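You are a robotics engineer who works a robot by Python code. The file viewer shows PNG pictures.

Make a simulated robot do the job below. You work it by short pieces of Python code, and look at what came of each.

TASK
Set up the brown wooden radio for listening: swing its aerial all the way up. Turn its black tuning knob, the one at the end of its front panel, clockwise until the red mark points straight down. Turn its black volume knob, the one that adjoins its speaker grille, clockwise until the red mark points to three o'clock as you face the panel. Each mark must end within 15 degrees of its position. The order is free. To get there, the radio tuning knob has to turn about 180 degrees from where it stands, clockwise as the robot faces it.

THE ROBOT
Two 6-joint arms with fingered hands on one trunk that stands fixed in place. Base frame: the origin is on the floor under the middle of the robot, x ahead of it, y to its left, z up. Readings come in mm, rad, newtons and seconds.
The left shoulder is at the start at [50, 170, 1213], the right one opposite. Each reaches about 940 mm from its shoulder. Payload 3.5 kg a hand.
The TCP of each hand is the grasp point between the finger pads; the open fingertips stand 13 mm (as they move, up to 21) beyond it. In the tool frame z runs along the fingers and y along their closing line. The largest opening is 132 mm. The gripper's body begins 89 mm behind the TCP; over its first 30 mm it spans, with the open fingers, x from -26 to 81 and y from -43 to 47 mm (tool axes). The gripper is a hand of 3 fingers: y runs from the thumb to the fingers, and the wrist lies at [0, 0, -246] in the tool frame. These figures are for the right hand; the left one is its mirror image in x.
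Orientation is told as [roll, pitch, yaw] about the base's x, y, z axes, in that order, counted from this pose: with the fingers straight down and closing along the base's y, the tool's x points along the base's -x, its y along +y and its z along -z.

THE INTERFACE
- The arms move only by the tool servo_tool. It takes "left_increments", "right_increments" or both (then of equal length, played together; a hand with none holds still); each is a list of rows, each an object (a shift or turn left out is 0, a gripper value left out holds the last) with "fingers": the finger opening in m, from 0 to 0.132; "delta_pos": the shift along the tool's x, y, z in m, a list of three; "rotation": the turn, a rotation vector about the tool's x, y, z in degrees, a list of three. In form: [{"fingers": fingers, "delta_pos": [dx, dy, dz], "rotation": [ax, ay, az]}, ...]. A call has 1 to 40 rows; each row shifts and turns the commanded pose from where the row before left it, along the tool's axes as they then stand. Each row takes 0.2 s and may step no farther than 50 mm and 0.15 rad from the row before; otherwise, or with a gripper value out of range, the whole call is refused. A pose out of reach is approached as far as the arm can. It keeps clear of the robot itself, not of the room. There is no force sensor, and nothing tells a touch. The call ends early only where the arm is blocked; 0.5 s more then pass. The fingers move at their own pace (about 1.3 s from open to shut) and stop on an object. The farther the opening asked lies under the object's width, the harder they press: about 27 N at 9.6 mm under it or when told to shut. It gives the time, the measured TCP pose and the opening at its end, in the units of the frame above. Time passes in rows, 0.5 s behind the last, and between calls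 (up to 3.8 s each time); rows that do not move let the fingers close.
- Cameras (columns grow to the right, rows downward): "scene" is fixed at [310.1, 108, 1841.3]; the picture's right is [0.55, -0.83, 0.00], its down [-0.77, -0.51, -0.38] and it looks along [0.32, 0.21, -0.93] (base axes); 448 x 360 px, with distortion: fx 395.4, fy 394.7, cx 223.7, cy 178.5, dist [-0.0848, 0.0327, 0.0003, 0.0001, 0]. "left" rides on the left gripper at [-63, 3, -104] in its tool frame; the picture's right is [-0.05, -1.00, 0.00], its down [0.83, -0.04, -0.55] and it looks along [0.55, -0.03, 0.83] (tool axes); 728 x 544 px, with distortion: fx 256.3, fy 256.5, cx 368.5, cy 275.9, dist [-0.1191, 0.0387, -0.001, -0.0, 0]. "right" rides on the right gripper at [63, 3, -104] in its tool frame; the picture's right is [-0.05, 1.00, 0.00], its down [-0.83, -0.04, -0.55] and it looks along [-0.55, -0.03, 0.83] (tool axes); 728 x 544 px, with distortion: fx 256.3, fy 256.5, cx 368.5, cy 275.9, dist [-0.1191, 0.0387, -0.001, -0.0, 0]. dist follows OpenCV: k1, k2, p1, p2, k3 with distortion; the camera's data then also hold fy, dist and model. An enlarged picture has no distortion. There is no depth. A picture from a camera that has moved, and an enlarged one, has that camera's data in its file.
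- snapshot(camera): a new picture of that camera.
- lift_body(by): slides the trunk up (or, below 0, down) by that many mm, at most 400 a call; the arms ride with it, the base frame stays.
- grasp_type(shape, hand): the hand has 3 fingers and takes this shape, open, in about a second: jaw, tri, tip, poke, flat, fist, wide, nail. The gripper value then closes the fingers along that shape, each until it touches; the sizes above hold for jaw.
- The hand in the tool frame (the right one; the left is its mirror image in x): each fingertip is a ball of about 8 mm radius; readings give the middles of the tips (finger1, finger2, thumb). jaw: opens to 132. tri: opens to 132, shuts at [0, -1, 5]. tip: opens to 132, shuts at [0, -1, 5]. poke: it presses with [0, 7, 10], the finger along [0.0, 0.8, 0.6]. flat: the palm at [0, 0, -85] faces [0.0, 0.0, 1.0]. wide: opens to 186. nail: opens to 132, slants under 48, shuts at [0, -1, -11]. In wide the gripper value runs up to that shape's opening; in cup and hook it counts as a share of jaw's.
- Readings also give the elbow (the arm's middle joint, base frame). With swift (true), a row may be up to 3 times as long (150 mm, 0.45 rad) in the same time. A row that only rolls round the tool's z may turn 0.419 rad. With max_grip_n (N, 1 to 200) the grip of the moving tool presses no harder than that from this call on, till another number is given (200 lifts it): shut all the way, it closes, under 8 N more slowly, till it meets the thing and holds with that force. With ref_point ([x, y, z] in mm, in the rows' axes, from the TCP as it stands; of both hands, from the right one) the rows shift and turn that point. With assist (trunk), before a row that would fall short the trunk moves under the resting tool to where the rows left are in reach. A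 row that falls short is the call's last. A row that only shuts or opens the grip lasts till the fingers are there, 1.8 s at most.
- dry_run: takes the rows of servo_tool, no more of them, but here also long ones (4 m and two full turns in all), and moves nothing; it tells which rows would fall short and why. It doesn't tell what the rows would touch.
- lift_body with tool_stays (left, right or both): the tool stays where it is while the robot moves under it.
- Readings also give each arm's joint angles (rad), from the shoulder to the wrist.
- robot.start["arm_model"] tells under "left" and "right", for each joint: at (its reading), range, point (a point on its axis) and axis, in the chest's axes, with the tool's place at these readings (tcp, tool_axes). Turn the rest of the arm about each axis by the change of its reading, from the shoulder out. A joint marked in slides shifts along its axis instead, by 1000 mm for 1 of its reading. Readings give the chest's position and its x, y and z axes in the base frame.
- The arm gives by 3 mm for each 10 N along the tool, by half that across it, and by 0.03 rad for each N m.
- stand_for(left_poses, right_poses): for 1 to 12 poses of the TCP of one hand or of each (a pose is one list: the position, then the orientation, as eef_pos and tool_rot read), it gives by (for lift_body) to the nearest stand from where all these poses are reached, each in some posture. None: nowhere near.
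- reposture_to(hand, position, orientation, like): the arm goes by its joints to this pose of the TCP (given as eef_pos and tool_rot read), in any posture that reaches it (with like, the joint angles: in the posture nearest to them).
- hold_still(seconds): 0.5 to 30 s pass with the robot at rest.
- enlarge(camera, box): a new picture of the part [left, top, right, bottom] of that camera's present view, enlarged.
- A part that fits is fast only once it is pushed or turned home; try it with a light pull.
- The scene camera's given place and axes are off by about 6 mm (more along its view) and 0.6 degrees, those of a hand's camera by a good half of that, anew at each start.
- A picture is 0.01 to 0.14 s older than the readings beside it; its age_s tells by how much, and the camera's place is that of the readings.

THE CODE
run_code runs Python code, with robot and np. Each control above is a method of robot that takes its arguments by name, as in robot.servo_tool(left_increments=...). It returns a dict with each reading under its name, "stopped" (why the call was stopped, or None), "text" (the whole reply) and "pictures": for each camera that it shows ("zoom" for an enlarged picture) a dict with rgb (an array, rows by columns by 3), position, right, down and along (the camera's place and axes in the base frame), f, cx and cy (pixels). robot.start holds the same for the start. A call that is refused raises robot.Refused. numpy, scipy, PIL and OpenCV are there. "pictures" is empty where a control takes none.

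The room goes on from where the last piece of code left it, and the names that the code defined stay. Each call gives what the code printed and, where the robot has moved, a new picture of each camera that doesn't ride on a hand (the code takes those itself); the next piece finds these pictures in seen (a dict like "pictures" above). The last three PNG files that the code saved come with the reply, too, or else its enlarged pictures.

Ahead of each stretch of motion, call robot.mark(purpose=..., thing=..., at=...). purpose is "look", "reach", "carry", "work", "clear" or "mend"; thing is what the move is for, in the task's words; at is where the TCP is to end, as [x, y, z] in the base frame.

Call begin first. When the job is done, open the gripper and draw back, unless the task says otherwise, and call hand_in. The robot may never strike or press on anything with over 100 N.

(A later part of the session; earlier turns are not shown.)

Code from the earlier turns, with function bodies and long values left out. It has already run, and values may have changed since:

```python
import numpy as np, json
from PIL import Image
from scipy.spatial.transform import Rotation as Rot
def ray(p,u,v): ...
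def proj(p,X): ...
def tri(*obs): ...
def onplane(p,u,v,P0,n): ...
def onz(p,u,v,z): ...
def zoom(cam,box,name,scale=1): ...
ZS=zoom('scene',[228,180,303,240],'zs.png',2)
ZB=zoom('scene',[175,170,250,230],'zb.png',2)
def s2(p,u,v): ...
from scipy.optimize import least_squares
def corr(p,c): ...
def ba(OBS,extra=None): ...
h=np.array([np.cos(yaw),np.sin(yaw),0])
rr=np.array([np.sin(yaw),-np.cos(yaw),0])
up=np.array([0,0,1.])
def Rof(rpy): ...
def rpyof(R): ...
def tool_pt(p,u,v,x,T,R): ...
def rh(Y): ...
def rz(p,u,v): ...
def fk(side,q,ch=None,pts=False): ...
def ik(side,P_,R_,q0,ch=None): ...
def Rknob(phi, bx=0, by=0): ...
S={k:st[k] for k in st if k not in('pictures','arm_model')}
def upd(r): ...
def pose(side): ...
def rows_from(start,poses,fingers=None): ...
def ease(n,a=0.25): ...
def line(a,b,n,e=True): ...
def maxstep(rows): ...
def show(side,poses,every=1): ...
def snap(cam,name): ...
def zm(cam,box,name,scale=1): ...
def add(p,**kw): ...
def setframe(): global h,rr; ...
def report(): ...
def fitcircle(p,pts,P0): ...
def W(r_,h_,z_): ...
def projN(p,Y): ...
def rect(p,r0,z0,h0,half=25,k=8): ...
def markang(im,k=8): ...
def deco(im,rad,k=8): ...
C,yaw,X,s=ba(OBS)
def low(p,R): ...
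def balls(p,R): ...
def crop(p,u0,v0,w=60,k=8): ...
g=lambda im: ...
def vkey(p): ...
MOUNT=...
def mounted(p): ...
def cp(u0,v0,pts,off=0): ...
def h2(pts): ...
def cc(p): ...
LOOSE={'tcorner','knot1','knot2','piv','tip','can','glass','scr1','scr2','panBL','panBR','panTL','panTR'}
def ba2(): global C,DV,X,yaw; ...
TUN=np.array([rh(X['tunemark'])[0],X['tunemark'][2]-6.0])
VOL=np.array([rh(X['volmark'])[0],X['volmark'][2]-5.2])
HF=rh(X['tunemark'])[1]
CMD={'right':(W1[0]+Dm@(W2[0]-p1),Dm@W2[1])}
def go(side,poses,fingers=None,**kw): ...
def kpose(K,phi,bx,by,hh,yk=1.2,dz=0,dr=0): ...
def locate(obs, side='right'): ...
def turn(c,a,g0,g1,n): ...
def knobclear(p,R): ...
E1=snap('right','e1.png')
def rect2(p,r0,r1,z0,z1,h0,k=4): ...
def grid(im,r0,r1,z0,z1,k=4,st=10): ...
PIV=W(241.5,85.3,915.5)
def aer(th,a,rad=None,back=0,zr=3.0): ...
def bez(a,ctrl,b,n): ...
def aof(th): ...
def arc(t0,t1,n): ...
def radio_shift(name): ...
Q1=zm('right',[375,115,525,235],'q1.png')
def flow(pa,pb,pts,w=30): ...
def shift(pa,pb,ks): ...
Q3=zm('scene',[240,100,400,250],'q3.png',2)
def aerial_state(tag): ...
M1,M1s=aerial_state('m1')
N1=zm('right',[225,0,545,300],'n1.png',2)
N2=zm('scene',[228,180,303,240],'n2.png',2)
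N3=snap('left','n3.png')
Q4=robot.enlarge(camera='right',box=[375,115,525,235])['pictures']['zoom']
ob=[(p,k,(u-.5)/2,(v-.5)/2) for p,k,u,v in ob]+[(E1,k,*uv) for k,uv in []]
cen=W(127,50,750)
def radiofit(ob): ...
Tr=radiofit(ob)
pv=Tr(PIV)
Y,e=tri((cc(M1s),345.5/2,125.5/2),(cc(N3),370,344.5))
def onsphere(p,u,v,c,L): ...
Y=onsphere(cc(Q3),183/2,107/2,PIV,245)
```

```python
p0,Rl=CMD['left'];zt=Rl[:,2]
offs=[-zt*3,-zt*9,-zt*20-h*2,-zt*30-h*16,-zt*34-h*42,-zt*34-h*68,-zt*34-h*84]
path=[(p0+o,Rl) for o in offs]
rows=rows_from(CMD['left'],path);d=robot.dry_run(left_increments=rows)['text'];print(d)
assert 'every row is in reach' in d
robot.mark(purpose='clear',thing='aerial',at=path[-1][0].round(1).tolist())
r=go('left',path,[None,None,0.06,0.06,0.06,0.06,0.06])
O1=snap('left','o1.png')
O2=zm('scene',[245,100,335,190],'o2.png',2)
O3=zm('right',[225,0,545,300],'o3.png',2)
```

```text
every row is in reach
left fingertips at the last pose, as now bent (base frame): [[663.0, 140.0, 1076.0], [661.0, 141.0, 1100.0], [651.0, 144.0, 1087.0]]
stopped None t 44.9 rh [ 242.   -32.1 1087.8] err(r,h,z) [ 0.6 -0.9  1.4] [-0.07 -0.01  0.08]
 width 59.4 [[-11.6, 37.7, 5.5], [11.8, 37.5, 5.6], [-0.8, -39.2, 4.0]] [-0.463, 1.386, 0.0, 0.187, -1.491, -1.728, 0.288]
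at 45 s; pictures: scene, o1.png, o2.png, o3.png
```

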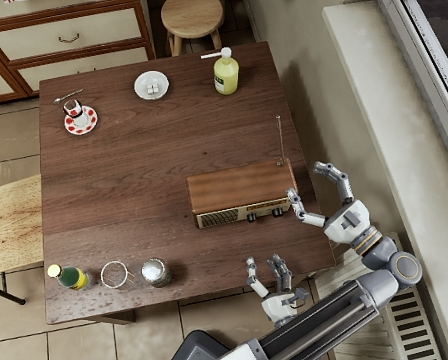

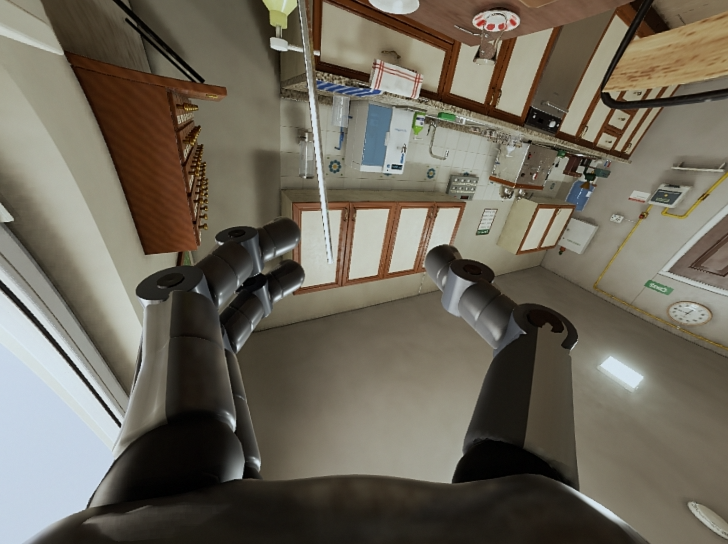

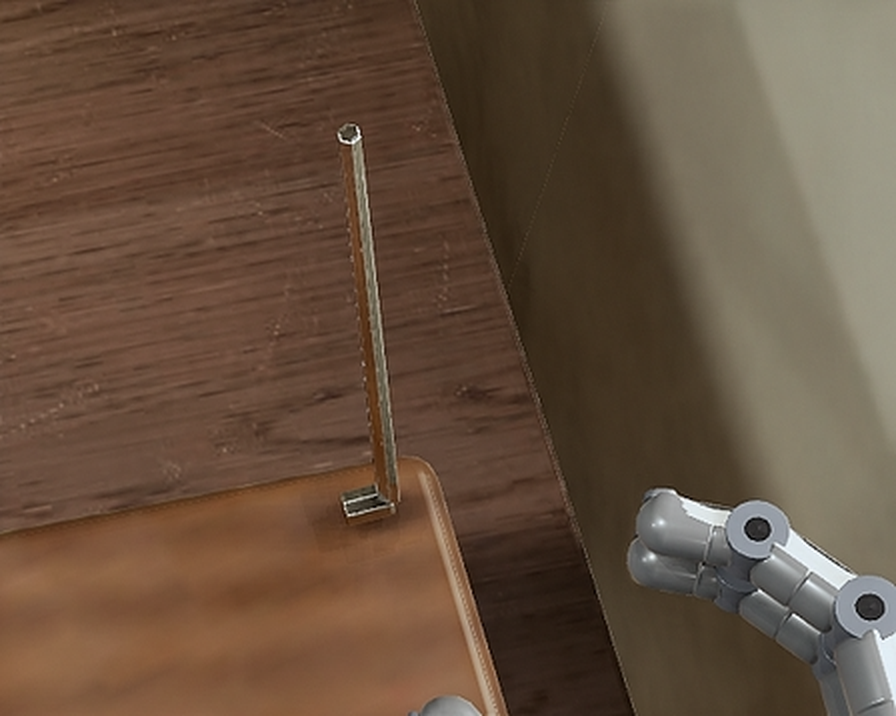

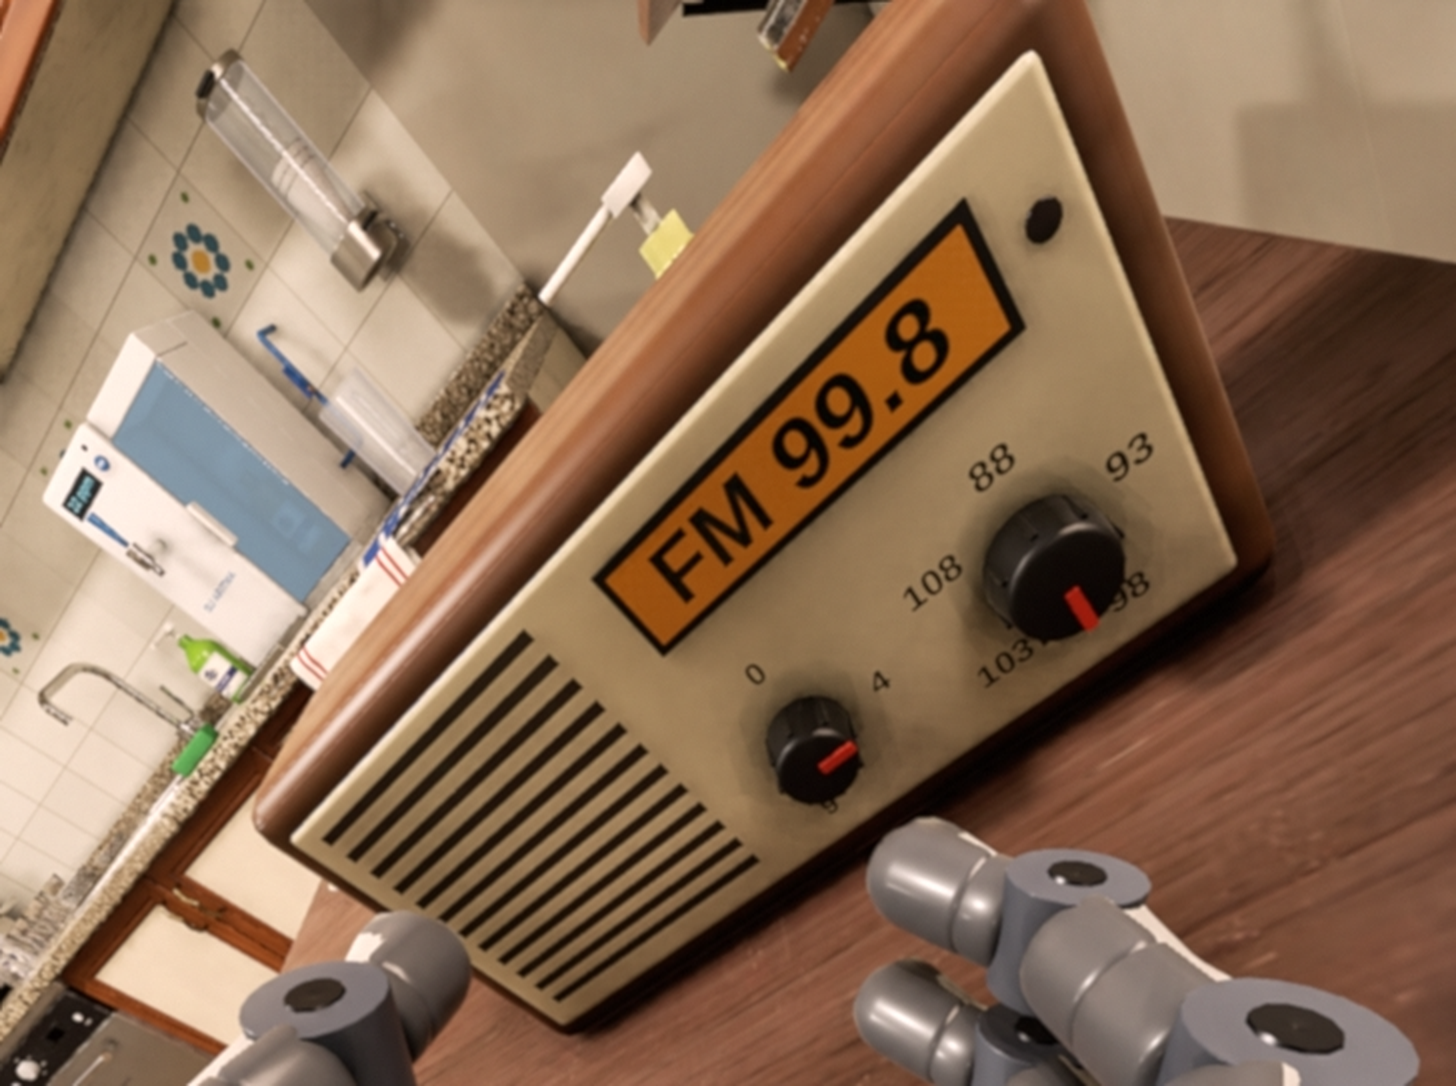

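```python
r=upd(robot.hold_still(seconds=1.5))
P1=zm('scene',[245,100,335,190],'p1.png',2)
print('tip drift px',flow(O2,P1,[(174,67)]))
pv=W(247.9,88.5,915.5)
Y=onsphere(cc(P1),348.5/2,133.5/2,pv,245.3);print(rh(Y),'aerial angle',np.degrees(np.arctan2((Y-pv)[2],-(Y-pv)@rr)))
P2=zm('right',[380,105,530,225],'p2.png')
a=rect(P2,TUN[0]+5,TUN[1],HF+3);b=rect(P2,VOL[0]+5.5,VOL[1],HF+3);print(markang(a),markang(b))
Image.fromarray(np.hstack([deco(b,11.3),deco(a,13)])).save('rect.png')
```

```text
tip drift px [[-0.003 -0.002]]
[ 204.438   88.461 1156.919] aerial angle 79.7944488395351
{'c': array([ 1.45, -7.89]), 'axis': np.float64(176.8), 'radial': np.float64(169.6), 'len': np.float64(12.5)} {'c': array([ 7.07, -0.86]), 'axis': np.float64(88.8), 'radial': np.float64(96.9), 'len': np.float64(10.7)}
at 46 s; pictures: scene, p1.png, p2.png, rect.png
```

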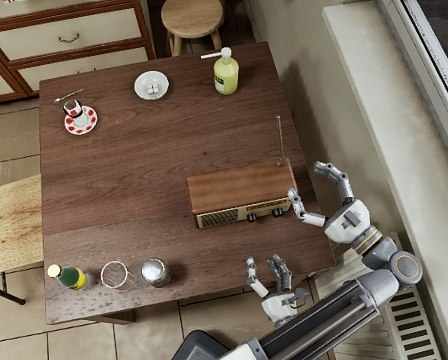

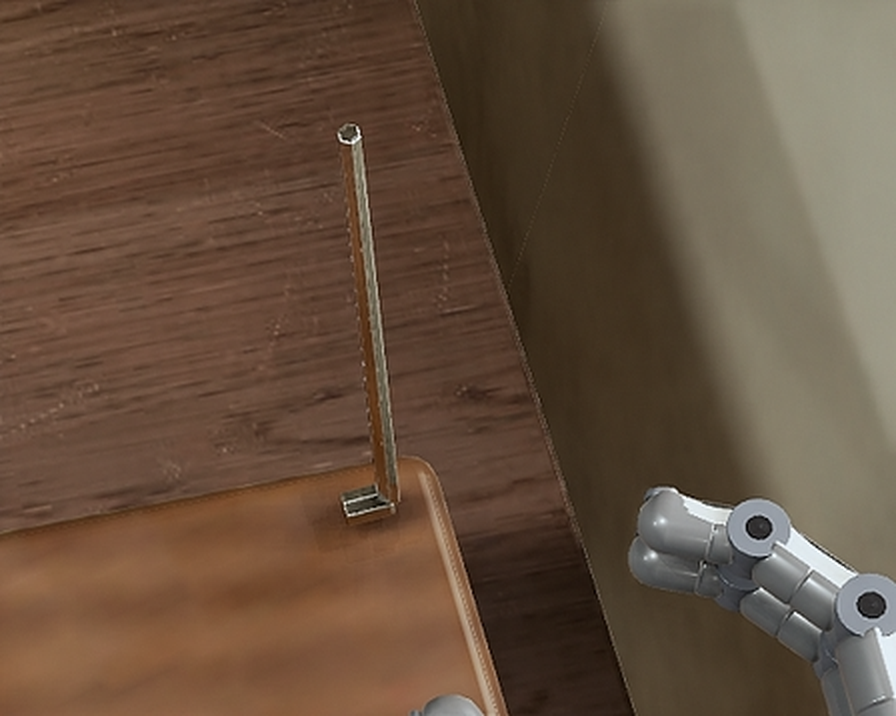

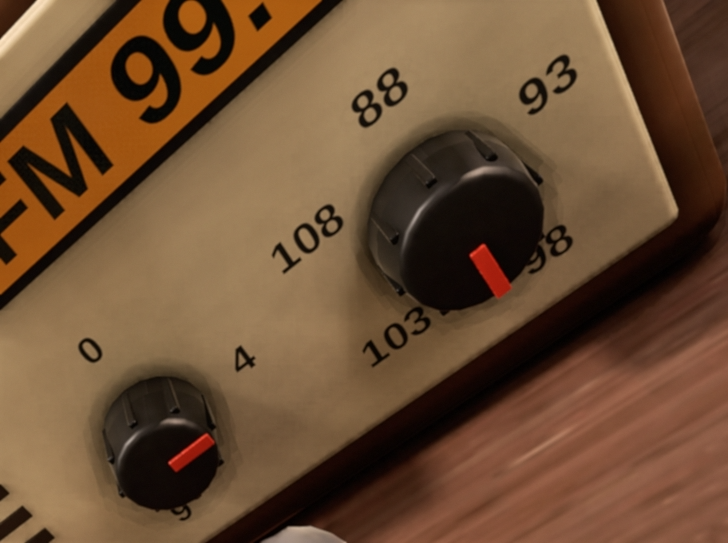

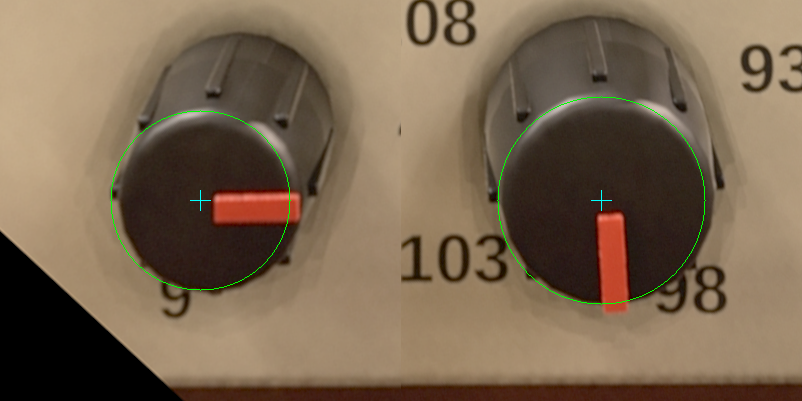

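Request:
hand_in()

```text
Handed in.
```

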